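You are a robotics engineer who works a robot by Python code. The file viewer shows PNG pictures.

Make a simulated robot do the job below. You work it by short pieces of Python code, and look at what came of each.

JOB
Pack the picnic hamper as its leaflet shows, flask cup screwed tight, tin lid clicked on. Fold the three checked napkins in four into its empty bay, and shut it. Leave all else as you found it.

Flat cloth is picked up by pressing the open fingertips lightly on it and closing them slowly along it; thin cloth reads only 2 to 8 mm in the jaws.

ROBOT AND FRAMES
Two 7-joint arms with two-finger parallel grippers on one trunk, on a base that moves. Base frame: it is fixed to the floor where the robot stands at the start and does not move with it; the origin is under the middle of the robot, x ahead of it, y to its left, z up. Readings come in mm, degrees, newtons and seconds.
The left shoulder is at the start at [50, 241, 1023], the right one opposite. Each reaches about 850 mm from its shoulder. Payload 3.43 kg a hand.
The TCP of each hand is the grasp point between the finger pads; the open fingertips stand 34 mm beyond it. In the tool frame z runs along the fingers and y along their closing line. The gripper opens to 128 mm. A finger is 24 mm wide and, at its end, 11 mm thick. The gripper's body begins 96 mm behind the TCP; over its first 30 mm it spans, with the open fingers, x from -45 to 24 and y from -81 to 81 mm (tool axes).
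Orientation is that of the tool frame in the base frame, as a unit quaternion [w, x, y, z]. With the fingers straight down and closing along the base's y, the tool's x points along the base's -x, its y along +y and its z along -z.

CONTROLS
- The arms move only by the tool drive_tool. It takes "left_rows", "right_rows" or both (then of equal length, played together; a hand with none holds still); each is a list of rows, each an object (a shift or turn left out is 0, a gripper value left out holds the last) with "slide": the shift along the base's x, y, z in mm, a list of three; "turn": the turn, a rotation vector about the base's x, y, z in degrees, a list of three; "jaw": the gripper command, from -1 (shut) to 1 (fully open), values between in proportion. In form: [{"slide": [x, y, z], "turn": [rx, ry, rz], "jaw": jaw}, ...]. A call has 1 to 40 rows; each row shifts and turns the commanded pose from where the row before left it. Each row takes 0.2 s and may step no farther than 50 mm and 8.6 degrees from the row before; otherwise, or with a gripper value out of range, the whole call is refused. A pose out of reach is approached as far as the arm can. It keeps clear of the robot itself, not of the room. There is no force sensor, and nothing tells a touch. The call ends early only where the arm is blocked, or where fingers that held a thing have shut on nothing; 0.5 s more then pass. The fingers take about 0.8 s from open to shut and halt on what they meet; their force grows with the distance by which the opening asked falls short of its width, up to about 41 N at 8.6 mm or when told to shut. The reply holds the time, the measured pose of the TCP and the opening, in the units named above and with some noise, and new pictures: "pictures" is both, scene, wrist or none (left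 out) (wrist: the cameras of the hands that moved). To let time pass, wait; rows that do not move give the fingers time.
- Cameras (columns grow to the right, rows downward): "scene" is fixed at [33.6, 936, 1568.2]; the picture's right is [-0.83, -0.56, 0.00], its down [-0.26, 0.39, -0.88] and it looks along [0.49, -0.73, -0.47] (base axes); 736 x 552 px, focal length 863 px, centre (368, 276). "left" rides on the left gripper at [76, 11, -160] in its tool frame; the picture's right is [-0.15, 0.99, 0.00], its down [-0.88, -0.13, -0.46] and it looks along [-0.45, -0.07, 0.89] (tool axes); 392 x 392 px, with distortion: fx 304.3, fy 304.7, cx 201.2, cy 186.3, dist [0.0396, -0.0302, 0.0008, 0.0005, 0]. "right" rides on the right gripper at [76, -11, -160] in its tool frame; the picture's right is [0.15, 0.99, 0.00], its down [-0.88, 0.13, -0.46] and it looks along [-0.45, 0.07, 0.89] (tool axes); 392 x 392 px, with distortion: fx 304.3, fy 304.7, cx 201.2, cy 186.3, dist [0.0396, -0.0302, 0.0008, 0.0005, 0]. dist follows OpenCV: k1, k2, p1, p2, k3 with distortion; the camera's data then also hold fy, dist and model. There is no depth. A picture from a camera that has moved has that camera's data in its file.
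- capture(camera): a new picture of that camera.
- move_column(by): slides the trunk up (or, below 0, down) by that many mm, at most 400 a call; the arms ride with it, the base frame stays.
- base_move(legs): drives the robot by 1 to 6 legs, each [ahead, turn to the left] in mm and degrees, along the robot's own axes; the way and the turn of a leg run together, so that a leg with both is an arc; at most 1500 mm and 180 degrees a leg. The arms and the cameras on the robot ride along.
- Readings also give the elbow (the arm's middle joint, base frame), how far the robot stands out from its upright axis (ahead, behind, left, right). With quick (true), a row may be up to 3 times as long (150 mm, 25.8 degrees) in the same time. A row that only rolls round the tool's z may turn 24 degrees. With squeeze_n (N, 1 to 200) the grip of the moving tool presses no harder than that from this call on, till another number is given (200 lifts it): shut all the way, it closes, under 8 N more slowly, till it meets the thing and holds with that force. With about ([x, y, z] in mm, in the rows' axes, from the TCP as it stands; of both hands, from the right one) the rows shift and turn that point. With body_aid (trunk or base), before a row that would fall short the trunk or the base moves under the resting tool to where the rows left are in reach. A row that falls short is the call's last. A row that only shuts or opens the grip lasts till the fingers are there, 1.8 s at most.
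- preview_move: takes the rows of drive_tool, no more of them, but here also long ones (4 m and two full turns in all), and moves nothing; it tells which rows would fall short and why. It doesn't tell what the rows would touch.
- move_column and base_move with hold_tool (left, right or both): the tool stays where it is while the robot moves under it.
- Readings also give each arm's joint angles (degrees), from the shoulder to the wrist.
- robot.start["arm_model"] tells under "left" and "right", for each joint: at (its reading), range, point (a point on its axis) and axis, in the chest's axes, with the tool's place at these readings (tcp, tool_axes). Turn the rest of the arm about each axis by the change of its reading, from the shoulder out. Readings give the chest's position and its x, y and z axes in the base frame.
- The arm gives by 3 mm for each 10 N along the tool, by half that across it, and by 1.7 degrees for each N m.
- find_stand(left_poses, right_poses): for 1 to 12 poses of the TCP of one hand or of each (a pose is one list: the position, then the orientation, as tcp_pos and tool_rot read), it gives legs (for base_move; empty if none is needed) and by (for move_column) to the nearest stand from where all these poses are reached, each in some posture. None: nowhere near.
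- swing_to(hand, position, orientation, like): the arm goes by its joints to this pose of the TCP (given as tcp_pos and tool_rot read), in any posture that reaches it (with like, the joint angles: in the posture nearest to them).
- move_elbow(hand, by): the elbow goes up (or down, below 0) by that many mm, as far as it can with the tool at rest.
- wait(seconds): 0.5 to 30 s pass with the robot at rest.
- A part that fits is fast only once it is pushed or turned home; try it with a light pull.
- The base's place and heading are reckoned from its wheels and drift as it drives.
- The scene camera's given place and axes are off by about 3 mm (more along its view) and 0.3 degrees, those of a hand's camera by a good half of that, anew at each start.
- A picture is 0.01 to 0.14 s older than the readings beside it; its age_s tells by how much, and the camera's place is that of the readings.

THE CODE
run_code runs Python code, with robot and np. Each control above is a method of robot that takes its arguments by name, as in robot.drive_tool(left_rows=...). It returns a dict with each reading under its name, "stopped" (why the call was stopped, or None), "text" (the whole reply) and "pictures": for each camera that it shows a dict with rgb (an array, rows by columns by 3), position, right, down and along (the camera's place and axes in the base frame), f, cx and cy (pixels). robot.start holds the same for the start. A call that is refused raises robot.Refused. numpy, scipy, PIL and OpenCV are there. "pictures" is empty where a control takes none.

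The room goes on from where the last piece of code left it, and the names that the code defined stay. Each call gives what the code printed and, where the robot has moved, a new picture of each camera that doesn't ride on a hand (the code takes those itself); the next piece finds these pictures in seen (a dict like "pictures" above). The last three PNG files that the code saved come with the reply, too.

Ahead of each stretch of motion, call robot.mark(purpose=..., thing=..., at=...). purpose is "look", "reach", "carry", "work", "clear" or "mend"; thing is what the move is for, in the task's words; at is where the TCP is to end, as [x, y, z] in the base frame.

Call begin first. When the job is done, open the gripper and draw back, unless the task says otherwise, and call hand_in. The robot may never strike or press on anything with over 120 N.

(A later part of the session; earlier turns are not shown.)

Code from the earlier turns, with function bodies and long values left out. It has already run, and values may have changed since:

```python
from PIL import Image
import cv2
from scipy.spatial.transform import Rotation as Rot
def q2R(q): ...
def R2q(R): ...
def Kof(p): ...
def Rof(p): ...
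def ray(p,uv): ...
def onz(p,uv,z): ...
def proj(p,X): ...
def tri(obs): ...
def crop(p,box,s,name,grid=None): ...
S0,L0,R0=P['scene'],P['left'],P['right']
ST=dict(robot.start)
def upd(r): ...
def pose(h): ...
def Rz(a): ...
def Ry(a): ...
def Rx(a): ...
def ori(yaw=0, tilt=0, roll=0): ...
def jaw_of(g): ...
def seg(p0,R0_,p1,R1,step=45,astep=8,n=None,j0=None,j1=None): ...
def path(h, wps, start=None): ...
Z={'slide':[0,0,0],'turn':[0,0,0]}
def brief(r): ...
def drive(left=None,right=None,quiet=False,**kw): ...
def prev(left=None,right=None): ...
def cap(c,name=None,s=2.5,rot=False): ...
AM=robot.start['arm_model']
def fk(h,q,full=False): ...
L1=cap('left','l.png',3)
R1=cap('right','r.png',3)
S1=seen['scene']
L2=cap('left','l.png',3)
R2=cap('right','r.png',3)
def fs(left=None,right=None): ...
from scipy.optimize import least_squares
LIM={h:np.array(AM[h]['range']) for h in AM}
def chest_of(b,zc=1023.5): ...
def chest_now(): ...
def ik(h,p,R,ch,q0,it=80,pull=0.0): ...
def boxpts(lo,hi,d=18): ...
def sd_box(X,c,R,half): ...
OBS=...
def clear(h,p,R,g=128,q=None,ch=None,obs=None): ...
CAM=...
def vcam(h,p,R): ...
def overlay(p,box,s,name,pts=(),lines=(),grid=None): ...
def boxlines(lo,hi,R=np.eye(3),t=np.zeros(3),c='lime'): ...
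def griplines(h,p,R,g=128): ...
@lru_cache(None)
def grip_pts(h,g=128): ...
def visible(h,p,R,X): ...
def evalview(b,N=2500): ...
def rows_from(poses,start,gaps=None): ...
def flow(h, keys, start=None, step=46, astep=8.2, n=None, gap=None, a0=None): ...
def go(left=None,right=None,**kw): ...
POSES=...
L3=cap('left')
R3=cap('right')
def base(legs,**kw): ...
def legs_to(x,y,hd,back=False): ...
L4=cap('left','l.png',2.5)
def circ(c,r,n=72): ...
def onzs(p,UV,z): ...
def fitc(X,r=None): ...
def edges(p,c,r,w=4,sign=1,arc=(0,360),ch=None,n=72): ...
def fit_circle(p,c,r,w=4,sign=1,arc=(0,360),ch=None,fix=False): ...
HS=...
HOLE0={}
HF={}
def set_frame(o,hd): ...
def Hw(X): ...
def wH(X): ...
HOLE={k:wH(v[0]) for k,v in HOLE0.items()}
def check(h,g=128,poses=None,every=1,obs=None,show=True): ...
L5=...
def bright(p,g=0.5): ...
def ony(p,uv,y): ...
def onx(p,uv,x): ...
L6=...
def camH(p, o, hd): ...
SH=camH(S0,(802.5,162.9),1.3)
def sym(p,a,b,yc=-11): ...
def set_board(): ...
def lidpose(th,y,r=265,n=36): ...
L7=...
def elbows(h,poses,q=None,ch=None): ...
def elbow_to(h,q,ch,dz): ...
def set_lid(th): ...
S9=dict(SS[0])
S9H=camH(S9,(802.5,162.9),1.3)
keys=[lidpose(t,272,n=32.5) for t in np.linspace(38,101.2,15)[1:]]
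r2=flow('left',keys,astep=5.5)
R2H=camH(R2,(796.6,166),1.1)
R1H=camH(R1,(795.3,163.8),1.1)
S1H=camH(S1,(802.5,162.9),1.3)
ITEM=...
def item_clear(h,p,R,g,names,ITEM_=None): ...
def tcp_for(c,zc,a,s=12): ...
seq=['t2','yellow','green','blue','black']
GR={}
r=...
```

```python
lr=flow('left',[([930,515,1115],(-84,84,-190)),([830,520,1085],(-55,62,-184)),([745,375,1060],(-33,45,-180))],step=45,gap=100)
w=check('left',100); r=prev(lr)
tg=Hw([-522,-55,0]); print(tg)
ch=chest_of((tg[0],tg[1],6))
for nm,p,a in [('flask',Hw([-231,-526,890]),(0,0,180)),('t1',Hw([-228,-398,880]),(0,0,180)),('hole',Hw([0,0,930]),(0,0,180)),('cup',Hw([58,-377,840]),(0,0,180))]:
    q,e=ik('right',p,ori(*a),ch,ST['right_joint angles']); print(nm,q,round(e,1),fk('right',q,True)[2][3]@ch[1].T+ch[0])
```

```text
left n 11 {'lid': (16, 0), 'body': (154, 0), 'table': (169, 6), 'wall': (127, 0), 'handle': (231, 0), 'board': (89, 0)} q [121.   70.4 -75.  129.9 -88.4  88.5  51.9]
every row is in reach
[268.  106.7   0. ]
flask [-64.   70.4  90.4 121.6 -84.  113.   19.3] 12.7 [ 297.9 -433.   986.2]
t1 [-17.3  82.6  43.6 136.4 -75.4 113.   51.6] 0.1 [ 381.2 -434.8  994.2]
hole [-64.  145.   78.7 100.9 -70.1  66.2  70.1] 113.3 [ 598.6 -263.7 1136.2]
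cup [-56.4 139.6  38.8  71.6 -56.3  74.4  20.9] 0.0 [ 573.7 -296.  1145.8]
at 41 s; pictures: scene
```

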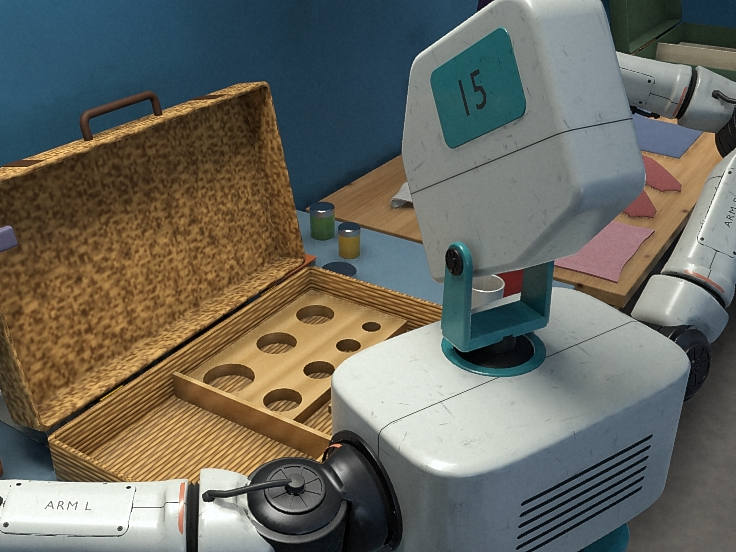

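```python
def rotm(a,t):
    K=np.array([[0,-a[2],a[1]],[a[2],0,-a[0]],[-a[1],a[0],0]]); return np.eye(3)+np.sin(t)*K+(1-np.cos(t))*K@K
AX={h:np.array(AM[h]['axis'])/np.linalg.norm(AM[h]['axis'],axis=1)[:,None] for h in AM};PT={h:np.array(AM[h]['point']) for h in AM}
def fk(h,q,full=False):
    m=AM[h];R=np.eye(3);t=np.zeros(3);pts=np.zeros((7,3));axs=np.zeros((7,3))
    for i in range(7):
        a=AX[h][i];pt=PT[h][i];pts[i]=R@pt+t;axs[i]=R@a
        Ri=rotm(a,np.radians(q[i]-m['at'][i]));t=R@(pt-Ri@pt)+t;R=R@Ri
    p=R@np.array(m['tcp'])+t;Rt=R@np.array(m['tool_axes']).T
    return (p,Rt,pts,axs) if full else (p,Rt)
def ikm(h,p,R,ch,q0=None):
    # posture with the largest margin to the joint limits (joint 7 left out)
    c,Rc=ch; pl=Rc.T@(np.array(p,float)-c); Rl=Rc.T@R; lo,hi=LIM[h].T; best=None
    seeds={'right':[[-15,130,50,100,-50,90,30],[0,100,40,100,-70,90,30],[-40,120,90,70,-60,80,0]],'left':[[130,50,-100,90,-60,90,0],[100,80,-80,80,-60,80,0],[140,20,-100,70,-60,90,0]]}[h]
    def f(q):
        pf,Rf=fk(h,q); m=np.minimum(q-lo,hi-q)
        return np.r_[pf-pl,200*Rot.from_matrix(Rf@Rl.T).as_rotvec(),0.03*np.maximum(0,25-m)]
    for s in ([q0] if q0 is not None else seeds):
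        r=least_squares(f,np.clip(s,lo+1,hi-1),bounds=(lo,hi),max_nfev=40)
        if best is None or r.cost<best.cost: best=r
    q=best.x; return q,float(np.linalg.norm(best.fun[:6])),float(np.minimum(q-lo,hi-q).min())
for by,bh in [(-55,6),(-55,20),(-55,30),(-110,15),(-110,25),(-170,20),(-170,30),(-230,30)]:
    tg=Hw([-522,by,0]); ch=chest_of((tg[0],tg[1],bh)); o=[]
    for nm,p,a in [('flask',Hw([-231,-526,890]),(0,0,180)),('t1',Hw([-228,-398,880]),(0,0,180)),('hole',Hw([0,0,930]),(0,0,180)),('holeup',Hw([0,0,990]),(0,0,180)),('cup',Hw([58,-377,840]),(0,0,180))]:
        q,e,m=ikm('right',p,ori(*a),ch); o.append((nm,round(e),round(m)))
    print(by,bh,o)
```

```text
-55 6 [('flask', 0, 24), ('t1', 0, 8), ('hole', 105, 0), ('holeup', 110, 0), ('cup', 0, 8)]
-55 20 [('flask', 0, 8), ('t1', 0, 1), ('hole', 31, 0), ('holeup', 38, 0), ('cup', 0, 25)]
-55 30 [('flask', 12, 0), ('t1', 1, 0), ('hole', 0, 3), ('holeup', 0, 1), ('cup', 0, 25)]
-110 15 [('flask', 0, 12), ('t1', 6, 0), ('hole', 91, 0), ('holeup', 97, 0), ('cup', 0, 17)]
-110 25 [('flask', 0, 1), ('t1', 21, 0), ('hole', 38, 0), ('holeup', 45, 0), ('cup', 0, 32)]
-170 20 [('flask', 0, 3), ('t1', 24, 0), ('hole', 103, 0), ('holeup', 108, 0), ('cup', 0, 19)]
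-170 30 [('flask', 0, 0), ('t1', 43, 0), ('hole', 49, 0), ('holeup', 56, 0), ('cup', 0, 25)]
-230 30 [('flask', 20, 0), ('t1', 46, 0), ('hole', 87, 0), ('holeup', 93, 0), ('cup', 0, 26)]
at 41 s; pictures: none, as the robot has not moved
```

```python
ch=chest_now()
for s in ([150,50,-130,100,-50,90,30],[150,50,130,100,-50,90,30],[130,50,100,100,50,90,30],[130,50,-100,100,120,-90,30]):
    q,e,m=ikm('right',*pose('right'),ch,s); print(q,e,m,fk('right',q,True)[2][3]@ch[1].T+ch[0])
for by,bh in [(-55,6),(-55,15),(-110,10),(-110,20)]:
    tg=Hw([-522,by,0]); ch=chest_of((tg[0],tg[1],bh)); o=[]
    for nm,p,a in [('flask',Hw([-231,-526,890]),(0,0,180)),('t1',Hw([-228,-398,880]),(0,0,180)),('hole',Hw([0,0,930]),(0,0,180)),('holeup',Hw([0,0,990]),(0,0,180)),('cup',Hw([58,-377,840]),(0,0,180))]:
        q,e,m=ikm('right',p,ori(*a),ch,[130,40,-100,90,-60,90,30]); print(by,bh,nm,round(e),round(m),q,fk('right',q,True)[2][3]@ch[1].T+ch[0])
```

```text
[ 150.9   52.8 -111.   104.   -60.6  100.1   38.5] 0.002270119553746672 14.886431365797634 [ 214.1 -191.6 1195.1]
[170.  -23.  146.4  96.5  32.6  80.8 -44.7] 25.71975152323829 1.4210854715202004e-14 [ 314.4  142.5 1304.6]
[170.  -23.  146.4  96.5  32.6  80.8 -44.7] 25.719751526827462 3.552713678800501e-15 [ 314.4  142.5 1304.6]
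[ 150.9   52.8 -111.   104.   119.4 -100.1 -141.6] 0.002271405604094356 14.879201243626738 [ 214.2 -191.5 1195.3]
-55 6 flask 0 17 [ 67.4 113.8 -53.8 120.5 -74.4  98.4  16.7] [ 276.5 -426.6 1076.7]
-55 6 t1 0 8 [ 64.6  97.4 -43.7 136.4 -72.3 102.   48.2] [ 357.8 -437.2 1047.7]
-55 6 hole 0 23 [ 115.7    0.1 -107.2   57.2  -59.5   90.6   59.3] [ 621.4  -80.2 1152.5]
-55 6 holeup 0 18 [ 124.2   -4.5 -115.5   48.3  -46.9   94.4   52.6] [ 596.4  -58.9 1189.2]
-55 6 cup 0 26 [ 106.2   48.9 -107.4   71.5  -78.4   88.7   26.9] [ 576.1 -325.6 1078.8]
-55 15 flask 0 15 [ 71.  131.6 -61.5 123.  -71.8  94.7  10.3] [ 268.4 -394.7 1095.1]
-55 15 t1 0 3 [ 63.5 122.  -47.9 141.1 -66.6  90.9  39.4] [ 323.5 -408.4 1103.2]
-55 15 hole 0 25 [ 117.2   14.9 -107.2   71.6  -62.1   89.8   67.6] [ 658.6 -101.8 1157.6]
-55 15 holeup 0 25 [ 129.5    9.2 -120.3   64.3  -45.9   90.    59.3] [ 623.5  -81.6 1212. ]
-55 15 cup 0 25 [ 113.1   65.  -112.7   82.3  -80.4   89.7   30.3] [ 583.4 -341.4 1074.1]
-110 10 flask 0 14 [ 58.5 122.7 -47.7 130.1 -67.9  90.5  23.7] [ 283.4 -463.6 1115.9]
-110 10 t1 0 1 [ 67.8  92.6 -43.1 142.7 -69.3 103.9  63. ] [ 418.8 -481.8 1037.1]
-110 10 hole 0 19 [ 114.3   -4.4 -106.9   50.1  -59.7   92.1   61.4] [ 630.8  -85.8 1144.9]
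-110 10 holeup 0 13 [ 122.    -9.5 -115.3   39.6  -47.3   96.9   54.5] [ 605.3  -63.7 1176.5]
-110 10 cup 0 27 [ 108.3   50.9 -109.    79.   -77.9   87.8   35.9] [ 598.  -367.3 1083.4]
-110 20 flask 0 10 [ 77.2 137.3 -62.  132.6 -70.   97.4  19. ] [ 278.9 -438.9 1080.4]
-110 20 t1 14 0 [ 94.9 110.3 -66.9 144.  -64.9 107.7  57.6] [ 414.4 -468.  1023.6]
-110 20 hole 0 26 [ 118.1   12.1 -110.1   67.6  -59.6   88.8   70.3] [ 671.8 -107.8 1161.9]
-110 20 holeup 0 25 [ 128.9    6.4 -122.1   60.   -44.1   90.3   62.3] [ 637.3  -90.  1209.9]
-110 20 cup 0 25 [ 115.9   68.7 -114.4   89.9  -80.8   90.    39.3] [ 607.7 -381.8 1072.8]
at 41 s; pictures: none, as the robot has not moved
```

```python
robot.mark(purpose='clear',thing='hamper lid',at=[745,375,1060])
go(lr)
tg=Hw([-524,-55,0]); lg=legs_to(tg[0],tg[1],7); print(lg)
robot.mark(purpose='reach',thing='flask',at=Hw([-231,-526,1000]).tolist())
r=base(lg)
L11=cap('left','l.png',2.5);R11=cap('right','r.png',2.5); POSES['S11']={h:pose(h) for h in('left','right')}
```

```text
t 43.9 stopped: None
  left [ 745.1  374.7 1059.7] z [0.6, -0.38, -0.71] y [-0.54, -0.84, -0.0] gap 100.0 q [122.3, 69.9, -76.3, 129.9, -88.5, 88.7, 52.4] elb [604.0, 732.0, 1093.0]
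  right [ 521.5  -96.  1080.1] z [0.24, -0.11, -0.97] y [-0.23, -0.97, 0.05] gap 128.0 q [-14.4, 132.9, 48.7, 104.0, -52.6, 90.6, 32.1] elb [188.0, -160.0, 1234.0]
  base [257.5, 307.5, -23.4] chest [258.0, 308.1, 1022.0]
[[0, np.float64(-64.17079777272909)], [np.float64(200.99144079821082), 0], [0, np.float64(94.57079777272907)]]
t 52.4 stopped: None
  left [ 632.1  435.  1060.3] z [0.71, 0.02, -0.71] y [0.02, -1.0, -0.0] gap 100.0 q [122.1, 70.2, -76.1, 129.8, -88.3, 88.4, 51.9] elb [314.0, 653.1, 1092.0]
  right [ 709.6  -81.5 1080. ] z [0.26, 0.04, -0.97] y [0.35, -0.93, 0.05] gap 128.0 q [-14.3, 132.9, 48.5, 104.0, -52.5, 90.6, 32.0] elb [468.0, -320.0, 1234.0]
  base [263.9, 108.3, 10.9] chest [265.3, 107.0, 1022.1]
at 52 s; pictures: scene, l.png, r.png
```

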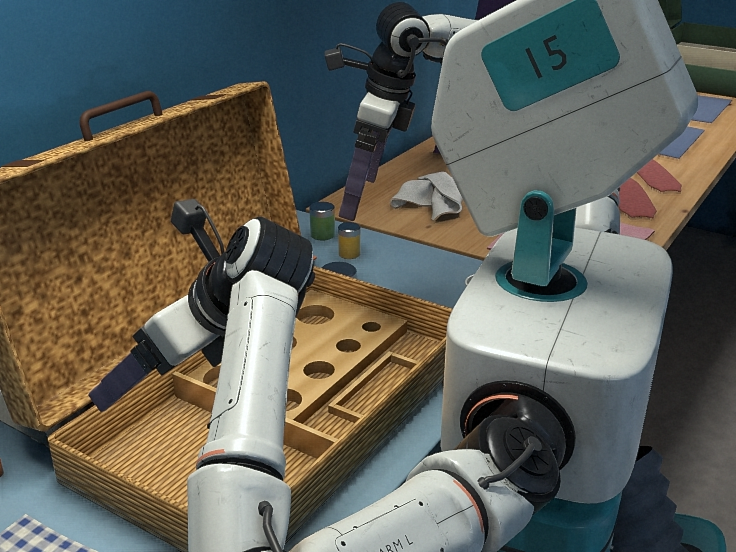

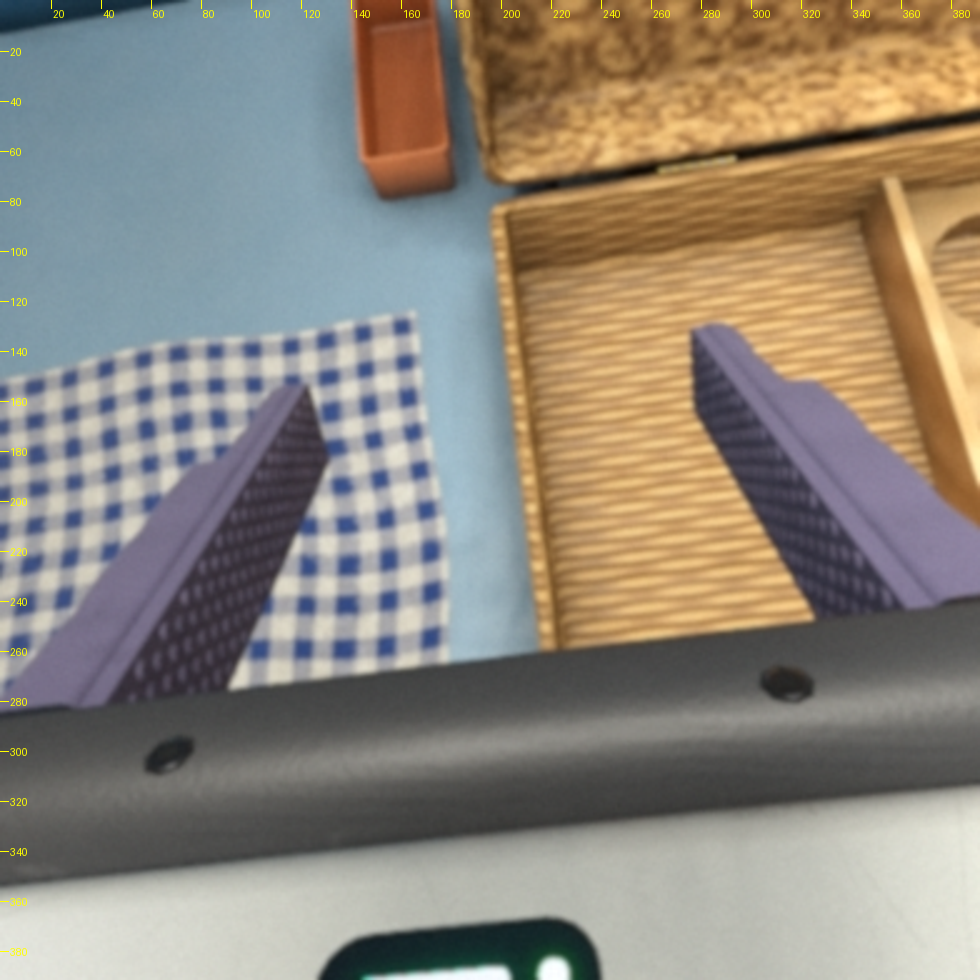

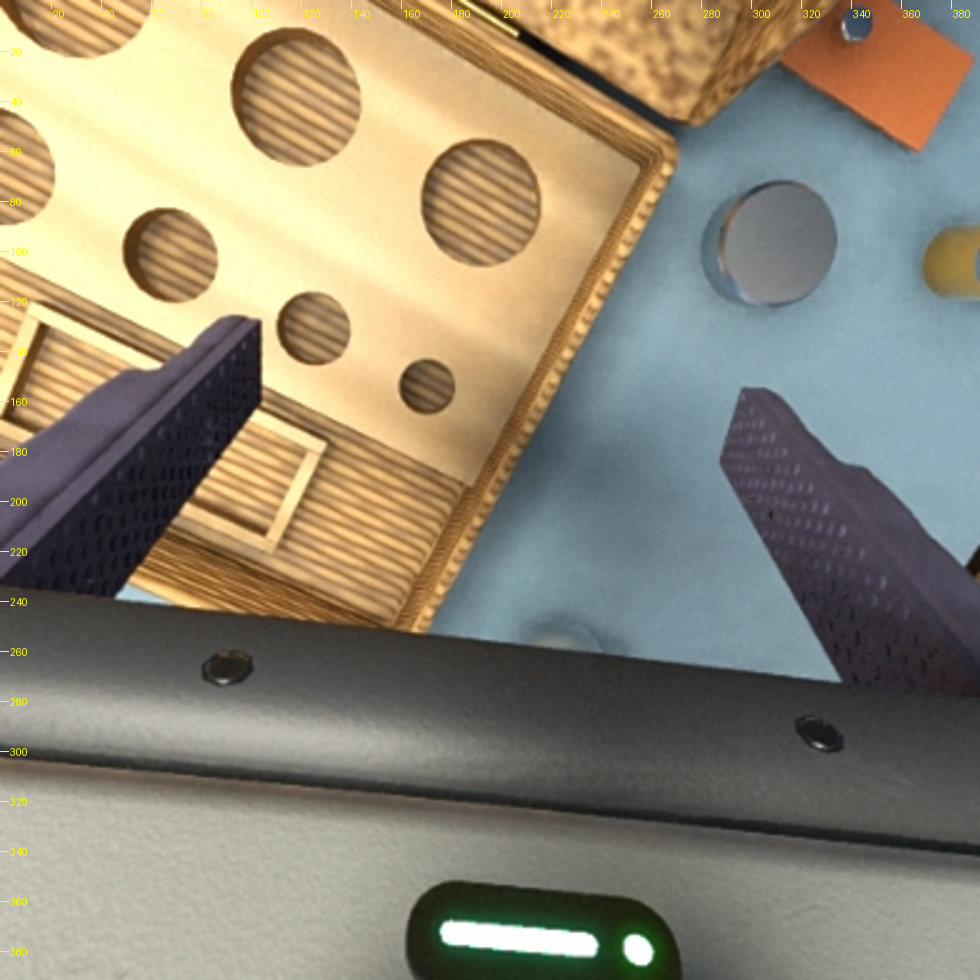

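```python
for k,uv in {'t1':(117.5,38),'t2':(191,80),'yellow':(67,101),'black':(125,130),'blue':(170,153.5)}.items():
    c,r_,e,UV=fit_circle(R11,onz(R11,uv,829),HOLE0[k][1],4); print(k,c,round(r_,2),round(e,2))
def toolcam(h):
    t,M=CAM[h]; return dict(position=t,right=M[0],down=M[1],along=M[2],f=304.3,fy=304.7,cx=201.2,cy=186.3,dist=L2['dist'])
for h,p_ in(('left',L11),('right',R11)):
    p,R=pose(h); CAM[h]=(R.T@(p_['position']-p),Rof(p_)@R); print(CAM[h][0],np.round(CAM[h][1],4).tolist())
tc=toolcam('right'); tc['rgb']=R11['rgb']
ln=[(np.array([[12,s*64,-60],[12,s*64,34],[-12,s*64,34],[-12,s*64,-60]]),'yellow') for s in(1,-1)]
overlay(tc,(60,105,130,205),10,'a.png',lines=ln,grid=10);overlay(tc,(270,135,340,235),10,'b.png',lines=ln,grid=10)
tc=toolcam('left'); tc['rgb']=L4['rgb']
overlay(tc,(70,110,340,220),5,'c.png',lines=ln,grid=10)
```

```text
t1 [783.7  51.8 829. ] 31.72 0.12
t2 [785.8 -52.6 829. ] 31.87 0.12
yellow [683.9  74.5 829. ] 23.42 0.12
black [685.5  -4.7 829. ] 19.42 0.11
blue [686.7 -72.3 829. ] 15.41 0.06
[  76.3   12.2 -159.5] [[-0.1441, 0.9896, -0.0007], [-0.8805, -0.1285, -0.4563], [-0.4517, -0.0651, 0.8898]]
[  76.8  -10.9 -158.6] [[0.1482, 0.989, -0.0002], [-0.8792, 0.1317, -0.4579], [-0.4528, 0.0681, 0.889]]
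at 52 s; pictures: a.png, b.png, c.png
```

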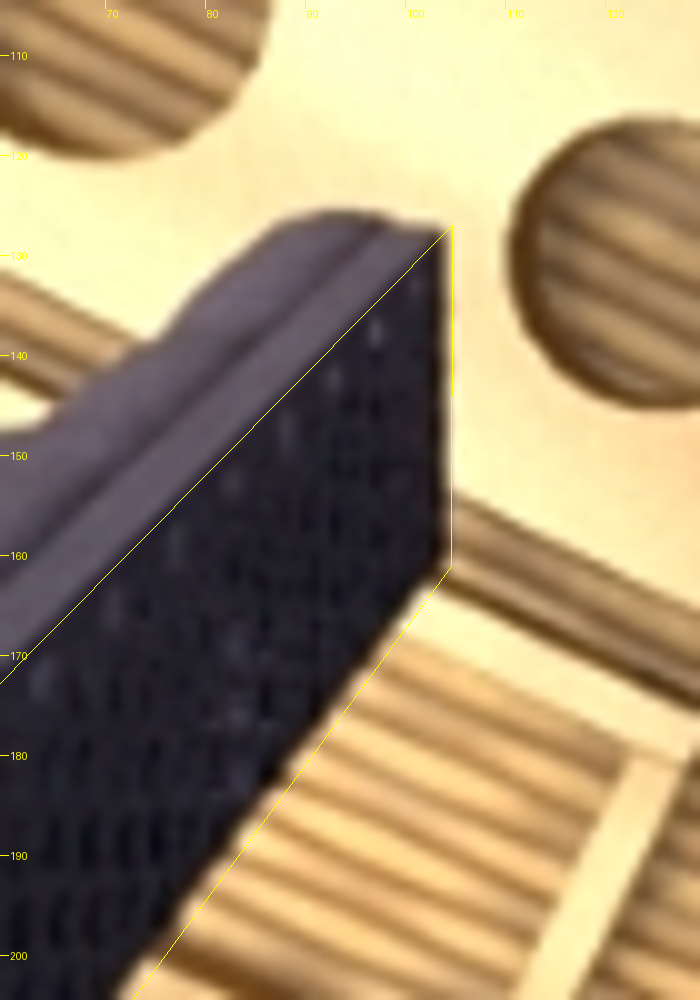

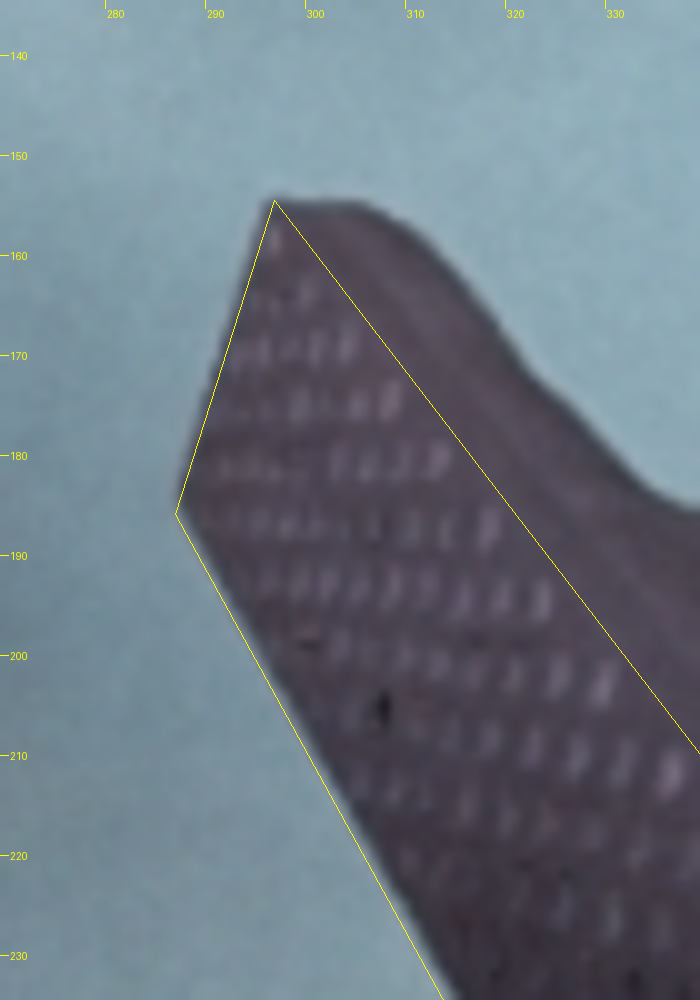

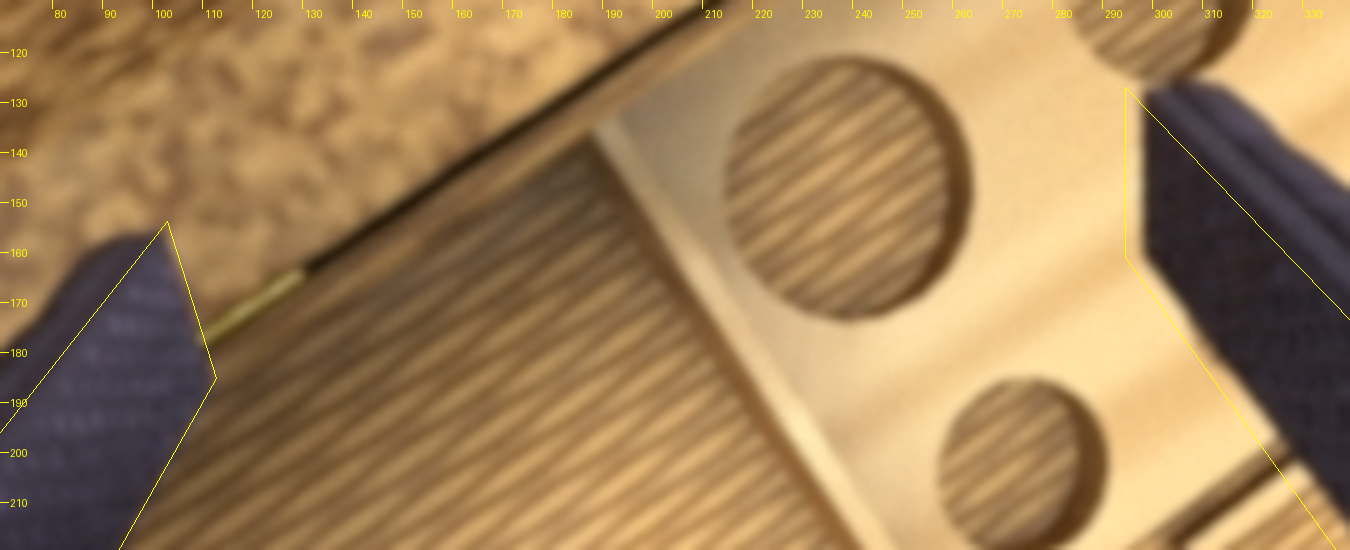

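```python
rs=[robot.capture(camera='right') for i in range(8)]
print(list(rs[0].keys()))
print(np.round([r['pictures']['right']['position'] for r in rs],2).tolist())
print(np.round([r['pictures']['right']['along'] for r in rs],4).tolist())
if 'right_tcp_pos' in rs[0]: print([r['right_tcp_pos'] for r in rs]); print([r['right_tool_rot'] for r in rs]); print([r['clock'] for r in rs])
print(ST['right_tcp_pos'],ST['right_tool_rot'])
```

```text
['stopped', 'text', 'taken', 'pictures']
[[733.8, -50.7, 1252.2], [733.8, -50.7, 1252.2], [733.8, -50.7, 1252.2], [733.8, -50.7, 1252.2], [733.8, -50.7, 1252.2], [733.8, -50.7, 1252.2], [733.8, -50.7, 1252.2], [733.8, -50.7, 1252.2]]
[[-0.1531, -0.187, -0.9703], [-0.1531, -0.187, -0.9703], [-0.1531, -0.187, -0.9703], [-0.1531, -0.187, -0.9703], [-0.1531, -0.187, -0.9703], [-0.1531, -0.187, -0.9703], [-0.1531, -0.187, -0.9703], [-0.1531, -0.187, -0.9703]]
[709.6, -81.5, 1080.0] [0.003, 0.974, 0.182, 0.132]
at 52 s; pictures: none, as the robot has not moved
```

```python
PAIRS={'left':[],'right':[]}
def addpair(h,pic,p,R): PAIRS[h].append((R.T@(np.array(pic['position'])-p),Rof(pic)@R))
for h,pic,k in [('left',L0,'S0'),('right',R0,'S0'),('left',L2,'S2'),('right',R2,'S2'),('left',L3,'S3'),('right',R3,'S3'),('left',L11,'S11'),('right',R11,'S11')]: addpair(h,pic,*POSES[k][h])
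def meancam():
    for h in PAIRS:
        t=np.mean([a for a,b in PAIRS[h]],0); M=Rot.from_matrix([b for a,b in PAIRS[h]]).mean().as_matrix(); CAM[h]=(t,M)
meancam(); print(CAM)
VIEWS={}; COBS=[]; POBS=[]
def addview(n,p,cam,fr): VIEWS[n]=(p,cam,fr)
for n,p,cam,fr in [('S0',S0,'scene',0),('S1',S1,'scene',0),('S9',S9,'scene',0),('L0',L0,'left',0),('L1',L1,'left',0),('L2',L2,'left',0),('R1',R1,'right',0),('R2',R2,'right',0),('L4',L4,'left',1),('L5',L5,'left',1),('L6',L6,'left',1),('L7',L7,'left',1),('R11',R11,'right',3),('L11',L11,'left',3)]: addview(n,p,cam,fr)
def addcirc(vn,key,uv,z,r,w=4,sign=1,arc=(0,360),ch=None,fix=False):
    p=VIEWS[vn][0]; c,r_,e,UV=fit_circle(p,onz(p,uv,z),r,w,sign,arc,ch,fix)
    X=onzs(p,UV,z); d=np.abs(np.linalg.norm(X[:,:2]-c[:2],axis=1)-r_); UV=UV[d<max(0.4,2.5*e)]
    COBS[:]=[o for o in COBS if o[:2]!=(vn,key)]
    COBS.append((vn,key,UV[np.linspace(0,len(UV)-1,14).astype(int)])); print(vn,key,c,round(r_,1),round(e,2),len(UV)); return c,r_
for k,(uv,r) in HS.items(): addcirc('S0','h_'+k,uv,828,HOLE0[k][1])
for vn,d in {'L4':{'flask':(238.5,147),'t1':(301.5,104),'t2':(355,66),'green':(274,203),'black':(360,140)},'R1':{'blue':(337,147),'black':(374,151)},'R2':{'blue':(358,51),'t2':(327,106.5)},'L7':{'green':(319,241),'yellow':(305,217),'black':(296,200)},'R11':{'t1':(117.5,38),'t2':(191,80),'yellow':(67,101),'black':(125,130),'blue':(170,153.5)}}.items():
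    for k,uv in d.items(): addcirc(vn,'h_'+k,uv,828,HOLE0[k][1],5)
addcirc('R1','flask',(176,71),896,25,sign=1);addcirc('S1','flask',(518.5,243),896,25,sign=1,arc=(-130,20),fix=True)
crop(R11,(260,0,392,130),8,'a.png',10);crop(L11,(120,0,392,140),5,'b.png',10);crop(R11,(0,100,200,260),6,'c.png',10)
```

```text
{'left': (array([  75.9,   11.3, -159.7]), array([[-0.1,  1. ,  0. ],
       [-0.9, -0.1, -0.5],
       [-0.5, -0.1,  0.9]])), 'right': (array([  76.1,  -11.2, -158.6]), array([[ 0.1,  1. , -0. ],
       [-0.9,  0.1, -0.5],
       [-0.5,  0.1,  0.9]]))}
S0 h_flask [800.5 165.  828. ] 38.2 0.24 47
S0 h_t1 [802.9  49.7 828. ] 32.0 0.24 61
S0 h_t2 [805.4 -55.7 828. ] 31.9 0.24 58
S0 h_green [699.4 163.2 828. ] 27.9 0.14 57
S0 h_yellow [701.4  72.9 828. ] 23.7 0.19 63
S0 h_black [703.4  -7.4 828. ] 19.5 0.25 66
S0 h_blue [704.8 -75.4 828. ] 15.4 0.15 62
L4 h_flask [786.4 165.  828. ] 38.2 0.13 61
L4 h_t1 [787.4  49.1 828. ] 31.8 0.15 59
L4 h_t2 [788.2 -56.6 828. ] 31.8 0.13 63
L4 h_green [685.6 164.  828. ] 27.7 0.13 68
L4 h_black [687.   -7.4 828. ] 19.1 0.12 50
R1 h_blue [697.9 -79.9 828. ] 15.1 0.11 72
R1 h_black [695.6 -12.7 828. ] 19.2 0.23 68
R2 h_blue [699.4 -77.5 828. ] 15.4 0.12 72
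R2 h_t2 [799.4 -56.8 828. ] 31.8 0.24 63
L7 h_green [685.2 159.2 828. ] 27.1 0.25 53
L7 h_yellow [686.   67.9 828. ] 22.5 0.36 64
L7 h_black [686.8 -13.6 828. ] 17.9 0.42 57
R11 h_t1 [783.8  52.1 828. ] 31.8 0.12 70
R11 h_t2 [785.9 -52.6 828. ] 31.9 0.12 71
R11 h_yellow [683.8  74.8 828. ] 23.5 0.12 72
R11 h_black [685.4  -4.6 828. ] 19.5 0.11 72
R11 h_blue [686.6 -72.4 828. ] 15.4 0.1 72
R1 flask [ 575.4 -367.6  896. ] 28.8 0.29 39
S1 flask [ 584.2 -371.5  896. ] 25.0 0.25 59
at 52 s; pictures: a.png, b.png, c.png
```

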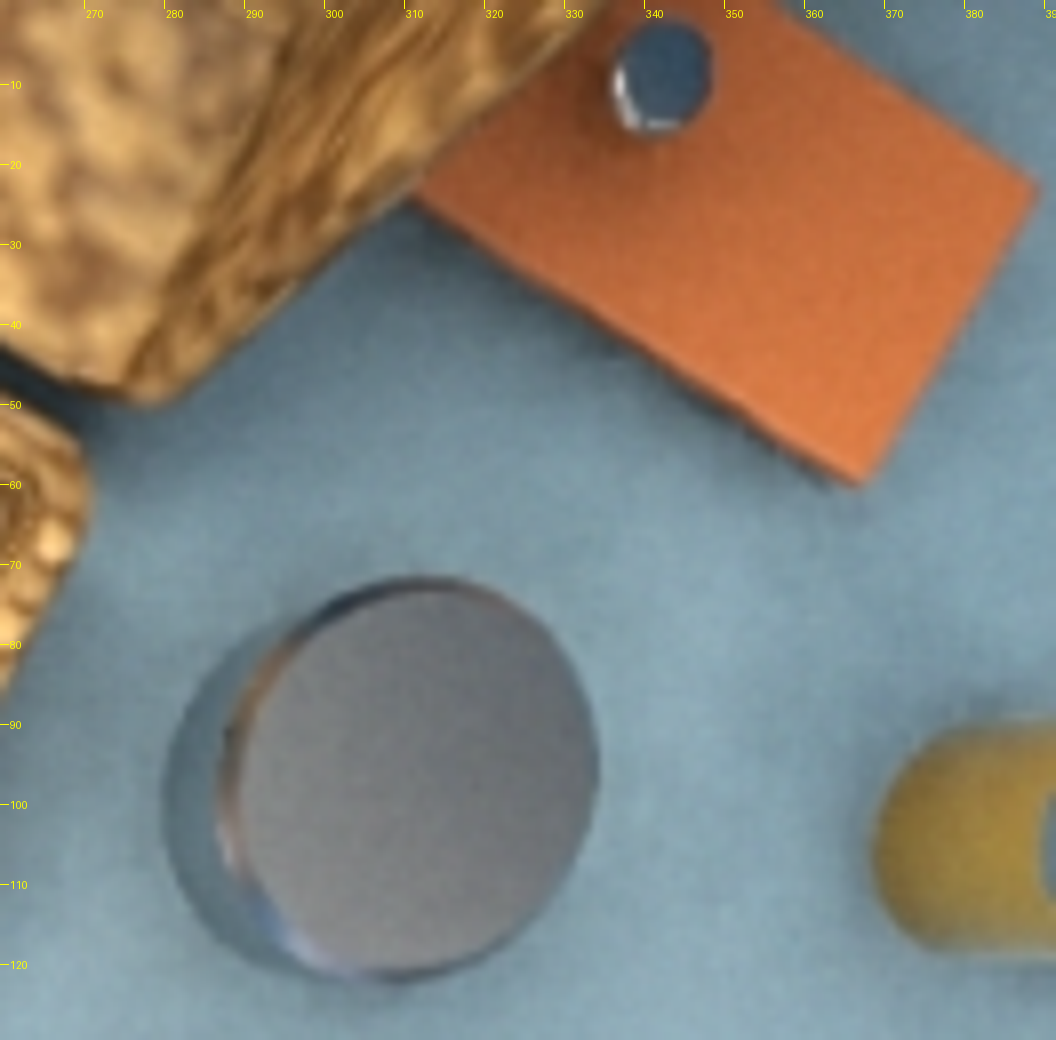

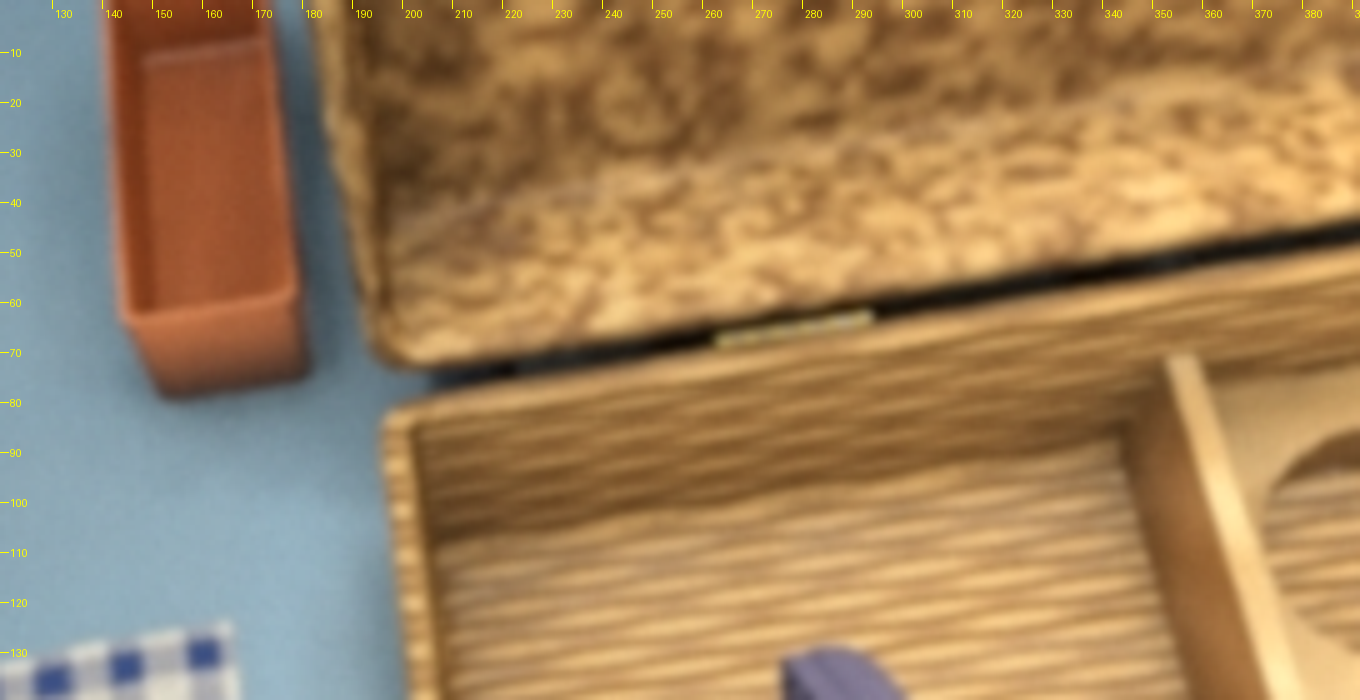

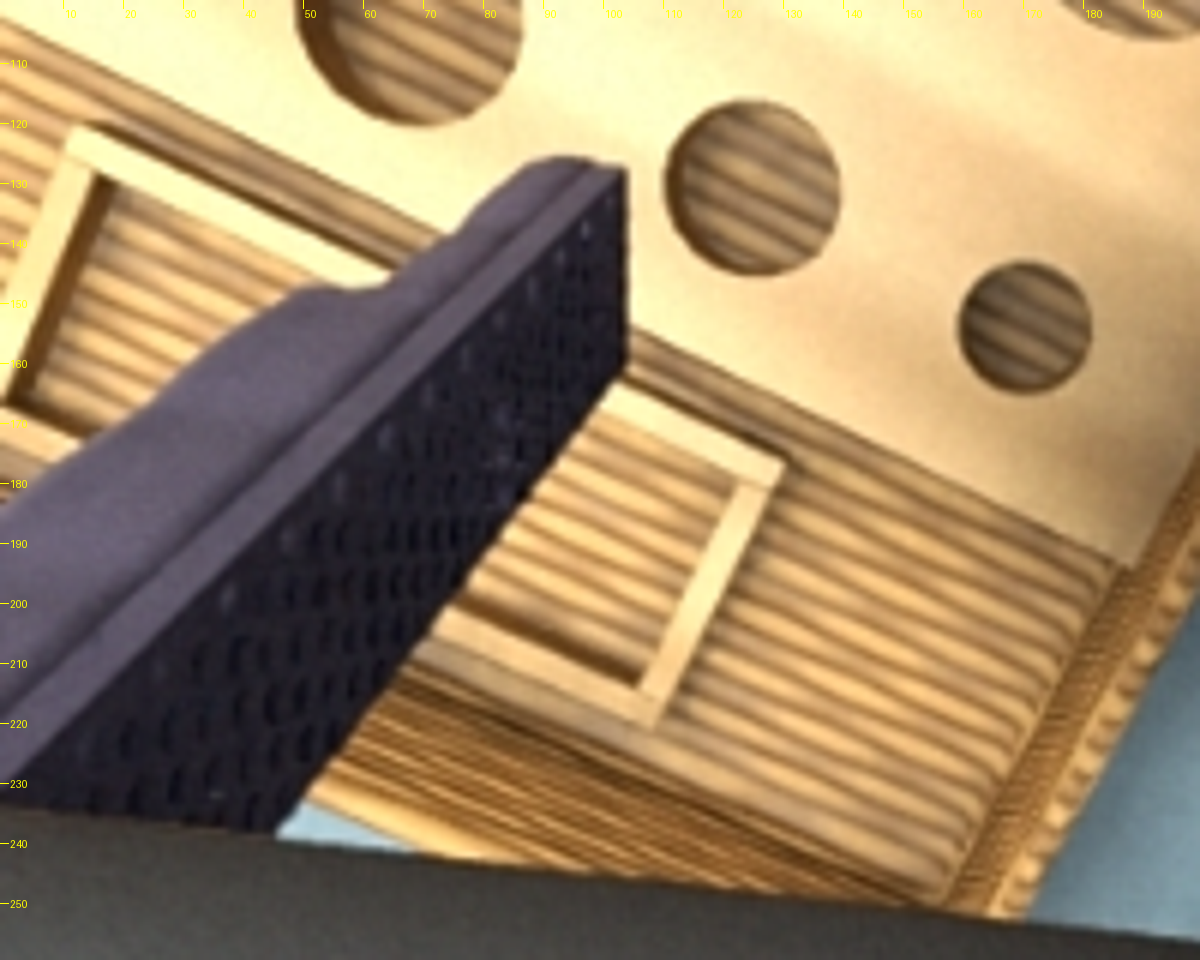

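```python
COBS[:]=[o for o in COBS if o[1]!='flask']
PTS={'napR':[('S0',(25.3,513.5)),('L1',(145.5,166.5)),('L11',(165.5,124))],'napL':[('L1',(292.5,182)),('L2',(150,102))],
'tinNL':[('L1',(149.5,208.5)),('L5',(250,225)),('L11',(143.5,64.5))],'tinNR':[('L1',(123,207)),('L5',(291.5,205)),('L11',(179,58))],
'lidFR':[('S0',(316,257)),('R1',(211,215)),('R2',(187,128.5)),('R11',(367,60.5))],'lidBR':[('R1',(208.5,230)),('R2',(182,146.5)),('R11',(389.5,23))],
'slotBR':[('S0',(389.5,351)),('L0',(158.5,250)),('R11',(130,177))],'slotBL':[('S0',(327.5,405)),('L0',(271,232)),('R11',(13,120.5)),('L4',(305,218))],
'hingeA':[('S0',(122,386)),('L4',(130,164)),('L11',(294,62.5))],'div':[('S0',(173.5,372)),('L4',(189.5,134)),('L11',(356,70))],'foot':[('L5',(265,63.5)),('L6',(138,118))],
'cuptop':[('S0',(338.5,269)),('R1',(241,199)),('R2',(225.5,111)),('R11',(311.3,96))],'flasktop':[('S1',(518.5,243)),('R1',(176,71))],'t1top':[('S1',(484.5,282)),('R1',(273.5,79))],
'yellowtop':[('S0',(348.5,226.5)),('R1',(185,218)),('R2',(154.5,131))],'greentop':[('S0',(321.5,206)),('R1',(163,244)),('R2',(127,158))],'t2top':[('S9',(236.3,225)),('R2',(208,196.5))],'knob':[('R11',(342.5,8.7)),('R2',(219,152.5)),('R1',(240,231))]}
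TIPS={'right':[((12,-64),(103.7,127.3)),((-12,-64),(103.9,160.7)),((12,64),(296.2,154.4)),((-12,64),(287.4,185.3))],'left':[((12,-64),(101.8,156.3)),((-12,-64),(111.8,185.6)),((12,64),(298,128)),((-12,64),(298.2,161.3))]}
FR={0:[798,165,1.1],1:[786,165,0.5],3:[782,167,1.1]}
CORR={c:np.zeros(6) for c in('left','right','scene')}
def corr(p,cam,C=None):
    C=CORR[cam] if C is None else C; M=Rof(p); q=dict(p); q['position']=np.array(p['position'])+M.T@C[:3]
    M2=Rot.from_rotvec(C[3:],degrees=True).as_matrix()@M; q['right'],q['down'],q['along']=M2; return q
def norm_uv(p,UV):
    d=p.get('dist',None); return np.c_[cv2.undistortPoints(np.array(UV,float).reshape(-1,1,2),Kof(p),None if d is None else np.array(d,float))[:,0],np.ones(len(UV))]
CIRC={'h_'+k:np.r_[HOLE[k][:2],HOLE0[k][1]] for k in HOLE}; CZ={'h':828.}; PX={}
def BA(verbose=True):
    frs=sorted(FR); cks=sorted({o[1] for o in COBS}); zks=sorted({('h' if k.startswith('h_') else k) for k in cks}); pks=sorted(PTS); vns=sorted(VIEWS); cams=['left','right','scene']
    for k in pks:
        if k not in PX: PX[k]=tri([(camH(VIEWS[v][0],FR[VIEWS[v][2]][:2],FR[VIEWS[v][2]][2]),uv) for v,uv in PTS[k]])[0]
    x0=np.r_[np.concatenate([CORR[c] for c in cams]),np.concatenate([FR[f] for f in frs]),np.concatenate([CIRC[k] for k in cks]),[CZ[k] for k in zks],np.concatenate([PX[k] for k in pks]),np.zeros(6*len(vns))]
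    NC=[norm_uv(VIEWS[v][0],UV) for v,k,UV in COBS]; NP={k:[norm_uv(VIEWS[v][0],[uv])[0] for v,uv in PTS[k]] for k in pks}; M0={v:Rof(VIEWS[v][0]) for v in vns}
    NT={h:norm_uv(toolcam(h),[t[1] for t in TIPS[h]]) for h in TIPS}
    def unpack(x):
        i=0;o=[]
        for keys,n in((cams,6),(frs,3),(cks,3),(zks,1),(pks,3),(vns,6)):
            o.append({k:x[i+j*n:i+j*n+n] for j,k in enumerate(keys)}); i+=n*len(keys)
        return o
    def rv(v):
        t=np.linalg.norm(v); return rotm(v/t,np.radians(t)) if t>1e-12 else np.eye(3)
    def f(x,det=False):
        C,F,CI,ZZ,PP,VV=unpack(x); r=[]; V={}; D={}
        for v in vns:
            p,cam,fr=VIEWS[v]; c=C[cam]+(VV[v] if cam!='scene' else 0); Rf=rotm([0,0,1],np.radians(F[fr][2]))
            V[v]=((p['position']+M0[v].T@c[:3]-[F[fr][0],F[fr][1],0])@Rf,rv(c[3:])@M0[v]@Rf,p['f'])
            r.append(VV[v]/([.45]*3+[.06]*3))
        for (v,k,UV),N in zip(COBS,NC):
            o,M,fl=V[v]; d=N@M; z=ZZ['h' if k.startswith('h_') else k][0]; X=o+d*((z-o[2])/d[:,2:]); u=X[:,:2]-CI[k][:2]; e=np.linalg.norm(u,axis=1)-CI[k][2]
            dist=np.linalg.norm(X[0]-o); e=e-0.7*e.mean(); r.append(e/(0.6*dist/fl*dist/abs(o[2]-z))); D[v,k]=np.abs(e).mean()
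        for k in pks:
            for (v,uv),n in zip(PTS[k],NP[k]):
                o,M,fl=V[v]; c=M@(PP[k]-o); e=(c[:2]/c[2]-n[:2])*fl; r.append(e/0.7); D[v,k]=np.linalg.norm(e)
        for h in TIPS:
            t,M=CAM[h]; o=t+M.T@C[h][:3]; M=rv(C[h][3:])@M
            for ((a,b),uv),n in zip(TIPS[h],NT[h]):
                c=M@(np.array([a*0.985,b,33.8])-o); e=(c[:2]/c[2]-n[:2])*304; r.append(e/0.5); D[h,(a,b)]=np.linalg.norm(e)
            r.append(C[h]/([1.6,1.6,2]+[.17]*3))
        r.append(C['scene']/[3,3,6,.3,.3,.3]); r.append([CI['h_flask'][0]*10,CI['h_flask'][1]*10,CI['h_t2'][0]*10])
        return D if det else np.concatenate(r)
    s=least_squares(f,x0,loss='soft_l1',max_nfev=25); C,F,CI,ZZ,PP,VV=unpack(s.x)
    for c in cams: CORR[c]=C[c].copy()
    for k in frs: FR[k]=F[k].copy()
    for k in cks: CIRC[k]=CI[k].copy()
    for k in zks: CZ[k]=float(ZZ[k][0])
    for k in pks: PX[k]=PP[k].copy()
    if verbose:
        print('cost',round(s.cost,1),len(s.fun)); print({c:np.round(CORR[c],2).tolist() for c in cams}); print({k:np.round(FR[k],2).tolist() for k in FR}); print(CZ)
        print({k:np.round(CIRC[k],1).tolist() for k in cks}); print({k:np.round(PX[k],1).tolist() for k in pks}); print('big',{k:round(float(v),1) for k,v in f(s.x,True).items() if v>1.2})
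BA()
```

```text
cost 35.0 561
{'left': [-0.29, -1.42, 4.18, -0.01, -0.16, -0.32], 'right': [0.65, -0.01, -0.2, -0.02, -0.04, -0.13], 'scene': [1.55, 0.25, 1.06, 0.04, -0.17, 0.07]}
{0: [793.99, 163.76, 1.13], 1: [786.83, 163.32, 0.09], 3: [783.05, 166.76, 0.99]}
{'h': 827.9691155865319}
{'h_black': [-100.0, -170.5, 19.3], 'h_blue': [-99.9, -238.3, 15.4], 'h_flask': [-0.0, 0.0, 38.0], 'h_green': [-100.3, -0.2, 27.5], 'h_t1': [-0.1, -115.3, 31.8], 'h_t2': [0.0, -220.3, 31.9], 'h_yellow': [-100.0, -90.8, 23.4]}
{'cuptop': [59.5, -374.6, 828.7], 'div': [55.7, 55.1, 849.0], 'flasktop': [-230.0, -524.0, 897.2], 'foot': [304.5, 231.7, 805.0], 'greentop': [204.4, -530.0, 864.9], 'hingeA': [66.3, 140.8, 871.7], 'knob': [172.4, -352.0, 827.9], 'lidBR': [198.3, -425.4, 813.7], 'lidFR': [145.3, -426.7, 809.0], 'napL': [19.9, 643.1, 819.1], 'napR': [45.7, 333.1, 801.3], 'slotBL': [-155.4, -35.0, 816.7], 'slotBR': [-156.0, -202.8, 820.4], 't1top': [-227.1, -395.7, 875.8], 't2top': [272.0, -344.6, 877.2], 'tinNL': [132.6, 352.4, 838.6], 'tinNR': [133.2, 297.4, 839.2], 'yellowtop': [109.6, -486.8, 859.4]}
big {('L0', 'slotBR'): 1.2, ('R2', 'yellowtop'): 1.6, ('left', (-12, -64)): 1.8}
at 52 s; pictures: none, as the robot has not moved
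```

```python
set_frame(FR[3][:2],FR[3][2]); set_lid(101.5); set_board()
OBS['table']=(Hw([17,222,774]),HF['R'],np.array([336,840,25.])); OBS['body']=(Hw([-100,-11,835]),HF['R'],np.array([166,286,36.]))
ZT=799; ZH=828
for k in HOLE: HOLE[k]=np.r_[CIRC['h_'+k][:2],828]
FRAME=[3]
def cap(c,name=None,s=2.5,n=1):
    ps=[robot.capture(camera=c)['pictures'][c] for i in range(n)]; p=dict(ps[0])
    if n>1: p['rgb']=np.mean([x['rgb'] for x in ps],0).round().astype(np.uint8)
    p['raw']=dict(p)
    if c!='scene':
        addpair(c,p,*pose(c)); raw=p['raw']; p=corr(p,c); p['raw']=raw
    if name: crop(p,(0,0,p['rgb'].shape[1],p['rgb'].shape[0]),s,name,grid=20 if c!='scene' else 40)
    return p
ch=chest_now(); pA=Hw([-230,-524,985]); aA=(1,0,180)
for s in ([67,114,-54,120,-74,98,17],[120,100,-100,120,-74,98,17]):
    qA,e,m=ikm('right',pA,ori(*aA),ch,s); print(qA,e,m,fk('right',qA,True)[2][3]@ch[1].T+ch[0])
    q0=np.array(ST['right_joint angles'])
    print([ (ch[1]@fk('right',q0+(qA-q0)*f)[0]+ch[0]).round().tolist() for f in np.linspace(0,1,7)])
    ps=[(pA+(Hw([-230,-524,890])-pA)*f,ori(*aA)) for f in np.linspace(0,1,4)]+[(pA+(Hw([0,0,990])-pA)*f,ori(*aA)) for f in np.linspace(0,1,14)]+[(Hw([0,0,900]),ori(*aA))]
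    E=elbows('right',ps,qA); print([round(e[2]) for e in E],E[-1][1],[int(e[0][2]) for e in E])
```

```text
[ 49.8 131.7 -34.8 112.6 -57.4  99.2   6.2] 0.0020107011402516256 15.253168750027555 [ 267.9 -381.5 1162.2]
[[709.0, -82.0, 1080.0], [704.0, -142.0, 1078.0], [688.0, -202.0, 1073.0], [663.0, -257.0, 1063.0], [632.0, -304.0, 1046.0], [597.0, -339.0, 1019.0], [562.0, -361.0, 985.0]]
[0, 0, 0, 0, 0, 0, 0, 0, 0, 0, 0, 0, 0, 0, 6, 34, 62, 90, 84] [-64.  145.   75.   99.6 -70.3  69.3  71.5] [1162, 1153, 1147, 1142, 1157, 1164, 1173, 1186, 1207, 1232, 1253, 1269, 1257, 1227, 1153, 1142, 1138, 1137, 1133]
[ 49.8 131.7 -34.8 112.6 -57.4  99.2   6.2] 0.002010702611315065 15.253171316665117 [ 267.9 -381.5 1162.2]
[[709.0, -82.0, 1080.0], [704.0, -142.0, 1078.0], [688.0, -202.0, 1073.0], [663.0, -257.0, 1063.0], [632.0, -304.0, 1046.0], [597.0, -339.0, 1019.0], [562.0, -361.0, 985.0]]
[0, 0, 0, 0, 0, 0, 0, 0, 0, 0, 0, 0, 0, 0, 6, 34, 62, 90, 84] [-64.  145.   75.   99.6 -70.3  69.3  71.5] [1162, 1153, 1147, 1142, 1157, 1164, 1173, 1186, 1207, 1232, 1253, 1269, 1257, 1227, 1153, 1142, 1138, 1137, 1133]
at 52 s; pictures: none, as the robot has not moved
```

```python
def lin(a,b,n): return [np.array(a)+(np.array(b)-np.array(a))*f for f in np.linspace(0,1,n)[1:]]
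for dc in (100,150):
  ch=chest_now(); ch=(ch[0]+[0,0,dc],ch[1])
  for q1 in (100,120):
    qA,e=ik('right',pA,ori(*aA),ch,[q1,120,-q1,118,-80,100,10]); print(dc,qA,round(e,1),fk('right',qA,True)[2][3]@ch[1].T+ch[0])
    W=[pA,Hw([-230,-524,890]),pA,Hw([0,0,990]),Hw([0,0,900]),Hw([0,0,990]),Hw([60,-375,950]),Hw([60,-375,845]),Hw([0,0,990]),Hw([-227,-396,970]),Hw([-227,-396,880]),Hw([-227,-396,970]),Hw([0,-115,970])]
    q=qA; o=[]
    for a,b in zip(W[:-1],W[1:]):
        E=elbows('right',[(p,ori(*aA)) for p in lin(a,b,int(np.linalg.norm(b-a)/40)+2)],q,ch); q=E[-1][1]; o.append((q[:3].round().tolist(),int(E[-1][0][2]),round(max(e[2] for e in E))))
    print(o)
```

```text
100 [101.8 117.3 -76.6 122.3 -81.5 113.   16. ] 0.1 [ 293.4 -422.7 1100.9]
[([99.0, 122.0, -94.0], 1098, 0), ([102.0, 117.0, -77.0], 1101, 0), ([99.0, 12.0, -84.0], 1172, 0), ([91.0, 13.0, -89.0], 1127, 0), ([99.0, 12.0, -84.0], 1172, 0), ([95.0, 59.0, -86.0], 1139, 0), ([84.0, 59.0, -89.0], 1105, 0), ([99.0, 12.0, -84.0], 1171, 0), ([98.0, 106.0, -75.0], 1117, 0), ([90.0, 109.0, -92.0], 1121, 3), ([99.0, 106.0, -76.0], 1116, 2), ([96.0, 32.0, -83.0], 1152, 0)]
100 [101.6 117.4 -76.5 122.3 -81.5 112.9  16. ] 0.0 [ 293.3 -422.7 1101.3]
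[([99.0, 122.0, -94.0], 1098, 0), ([101.0, 117.0, -76.0], 1101, 0), ([99.0, 12.0, -84.0], 1172, 0), ([91.0, 13.0, -89.0], 1127, 0), ([99.0, 12.0, -84.0], 1172, 0), ([95.0, 59.0, -86.0], 1138, 0), ([84.0, 59.0, -89.0], 1105, 0), ([99.0, 12.0, -84.0], 1170, 0), ([98.0, 106.0, -75.0], 1118, 0), ([90.0, 109.0, -92.0], 1121, 3), ([99.0, 106.0, -76.0], 1116, 2), ([96.0, 32.0, -83.0], 1151, 0)]
150 [102.  120.8 -86.7 124.9 -87.2 104.7  14.3] 0.2 [ 277.1 -418.1 1143.7]
[([99.0, 123.0, -104.0], 1143, 0), ([102.0, 121.0, -87.0], 1144, 0), ([97.0, 13.0, -91.0], 1211, 0), ([89.0, 13.0, -96.0], 1166, 0), ([97.0, 13.0, -91.0], 1211, 0), ([95.0, 60.0, -94.0], 1184, 0), ([84.0, 58.0, -98.0], 1149, 0), ([97.0, 13.0, -91.0], 1210, 0), ([100.0, 108.0, -90.0], 1158, 1), ([91.0, 108.0, -106.0], 1164, 3), ([101.0, 108.0, -90.0], 1157, 3), ([96.0, 33.0, -93.0], 1200, 0)]
150 [117.7 120.9 -95.7 124.8 -91.2 113.   14.4] 0.0 [ 290.4 -415.1 1104.1]
[([115.0, 126.0, -112.0], 1096, 0), ([117.0, 121.0, -95.0], 1104, 0), ([105.0, 12.0, -103.0], 1245, 0), ([97.0, 11.0, -107.0], 1201, 0), ([105.0, 12.0, -103.0], 1245, 0), ([105.0, 59.0, -110.0], 1210, 0), ([93.0, 56.0, -112.0], 1174, 0), ([104.0, 12.0, -102.0], 1244, 0), ([119.0, 109.0, -105.0], 1126, 1), ([110.0, 111.0, -121.0], 1129, 3), ([118.0, 109.0, -104.0], 1129, 3), ([106.0, 32.0, -107.0], 1242, 0)]
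at 52 s; pictures: none, as the robot has not moved
```

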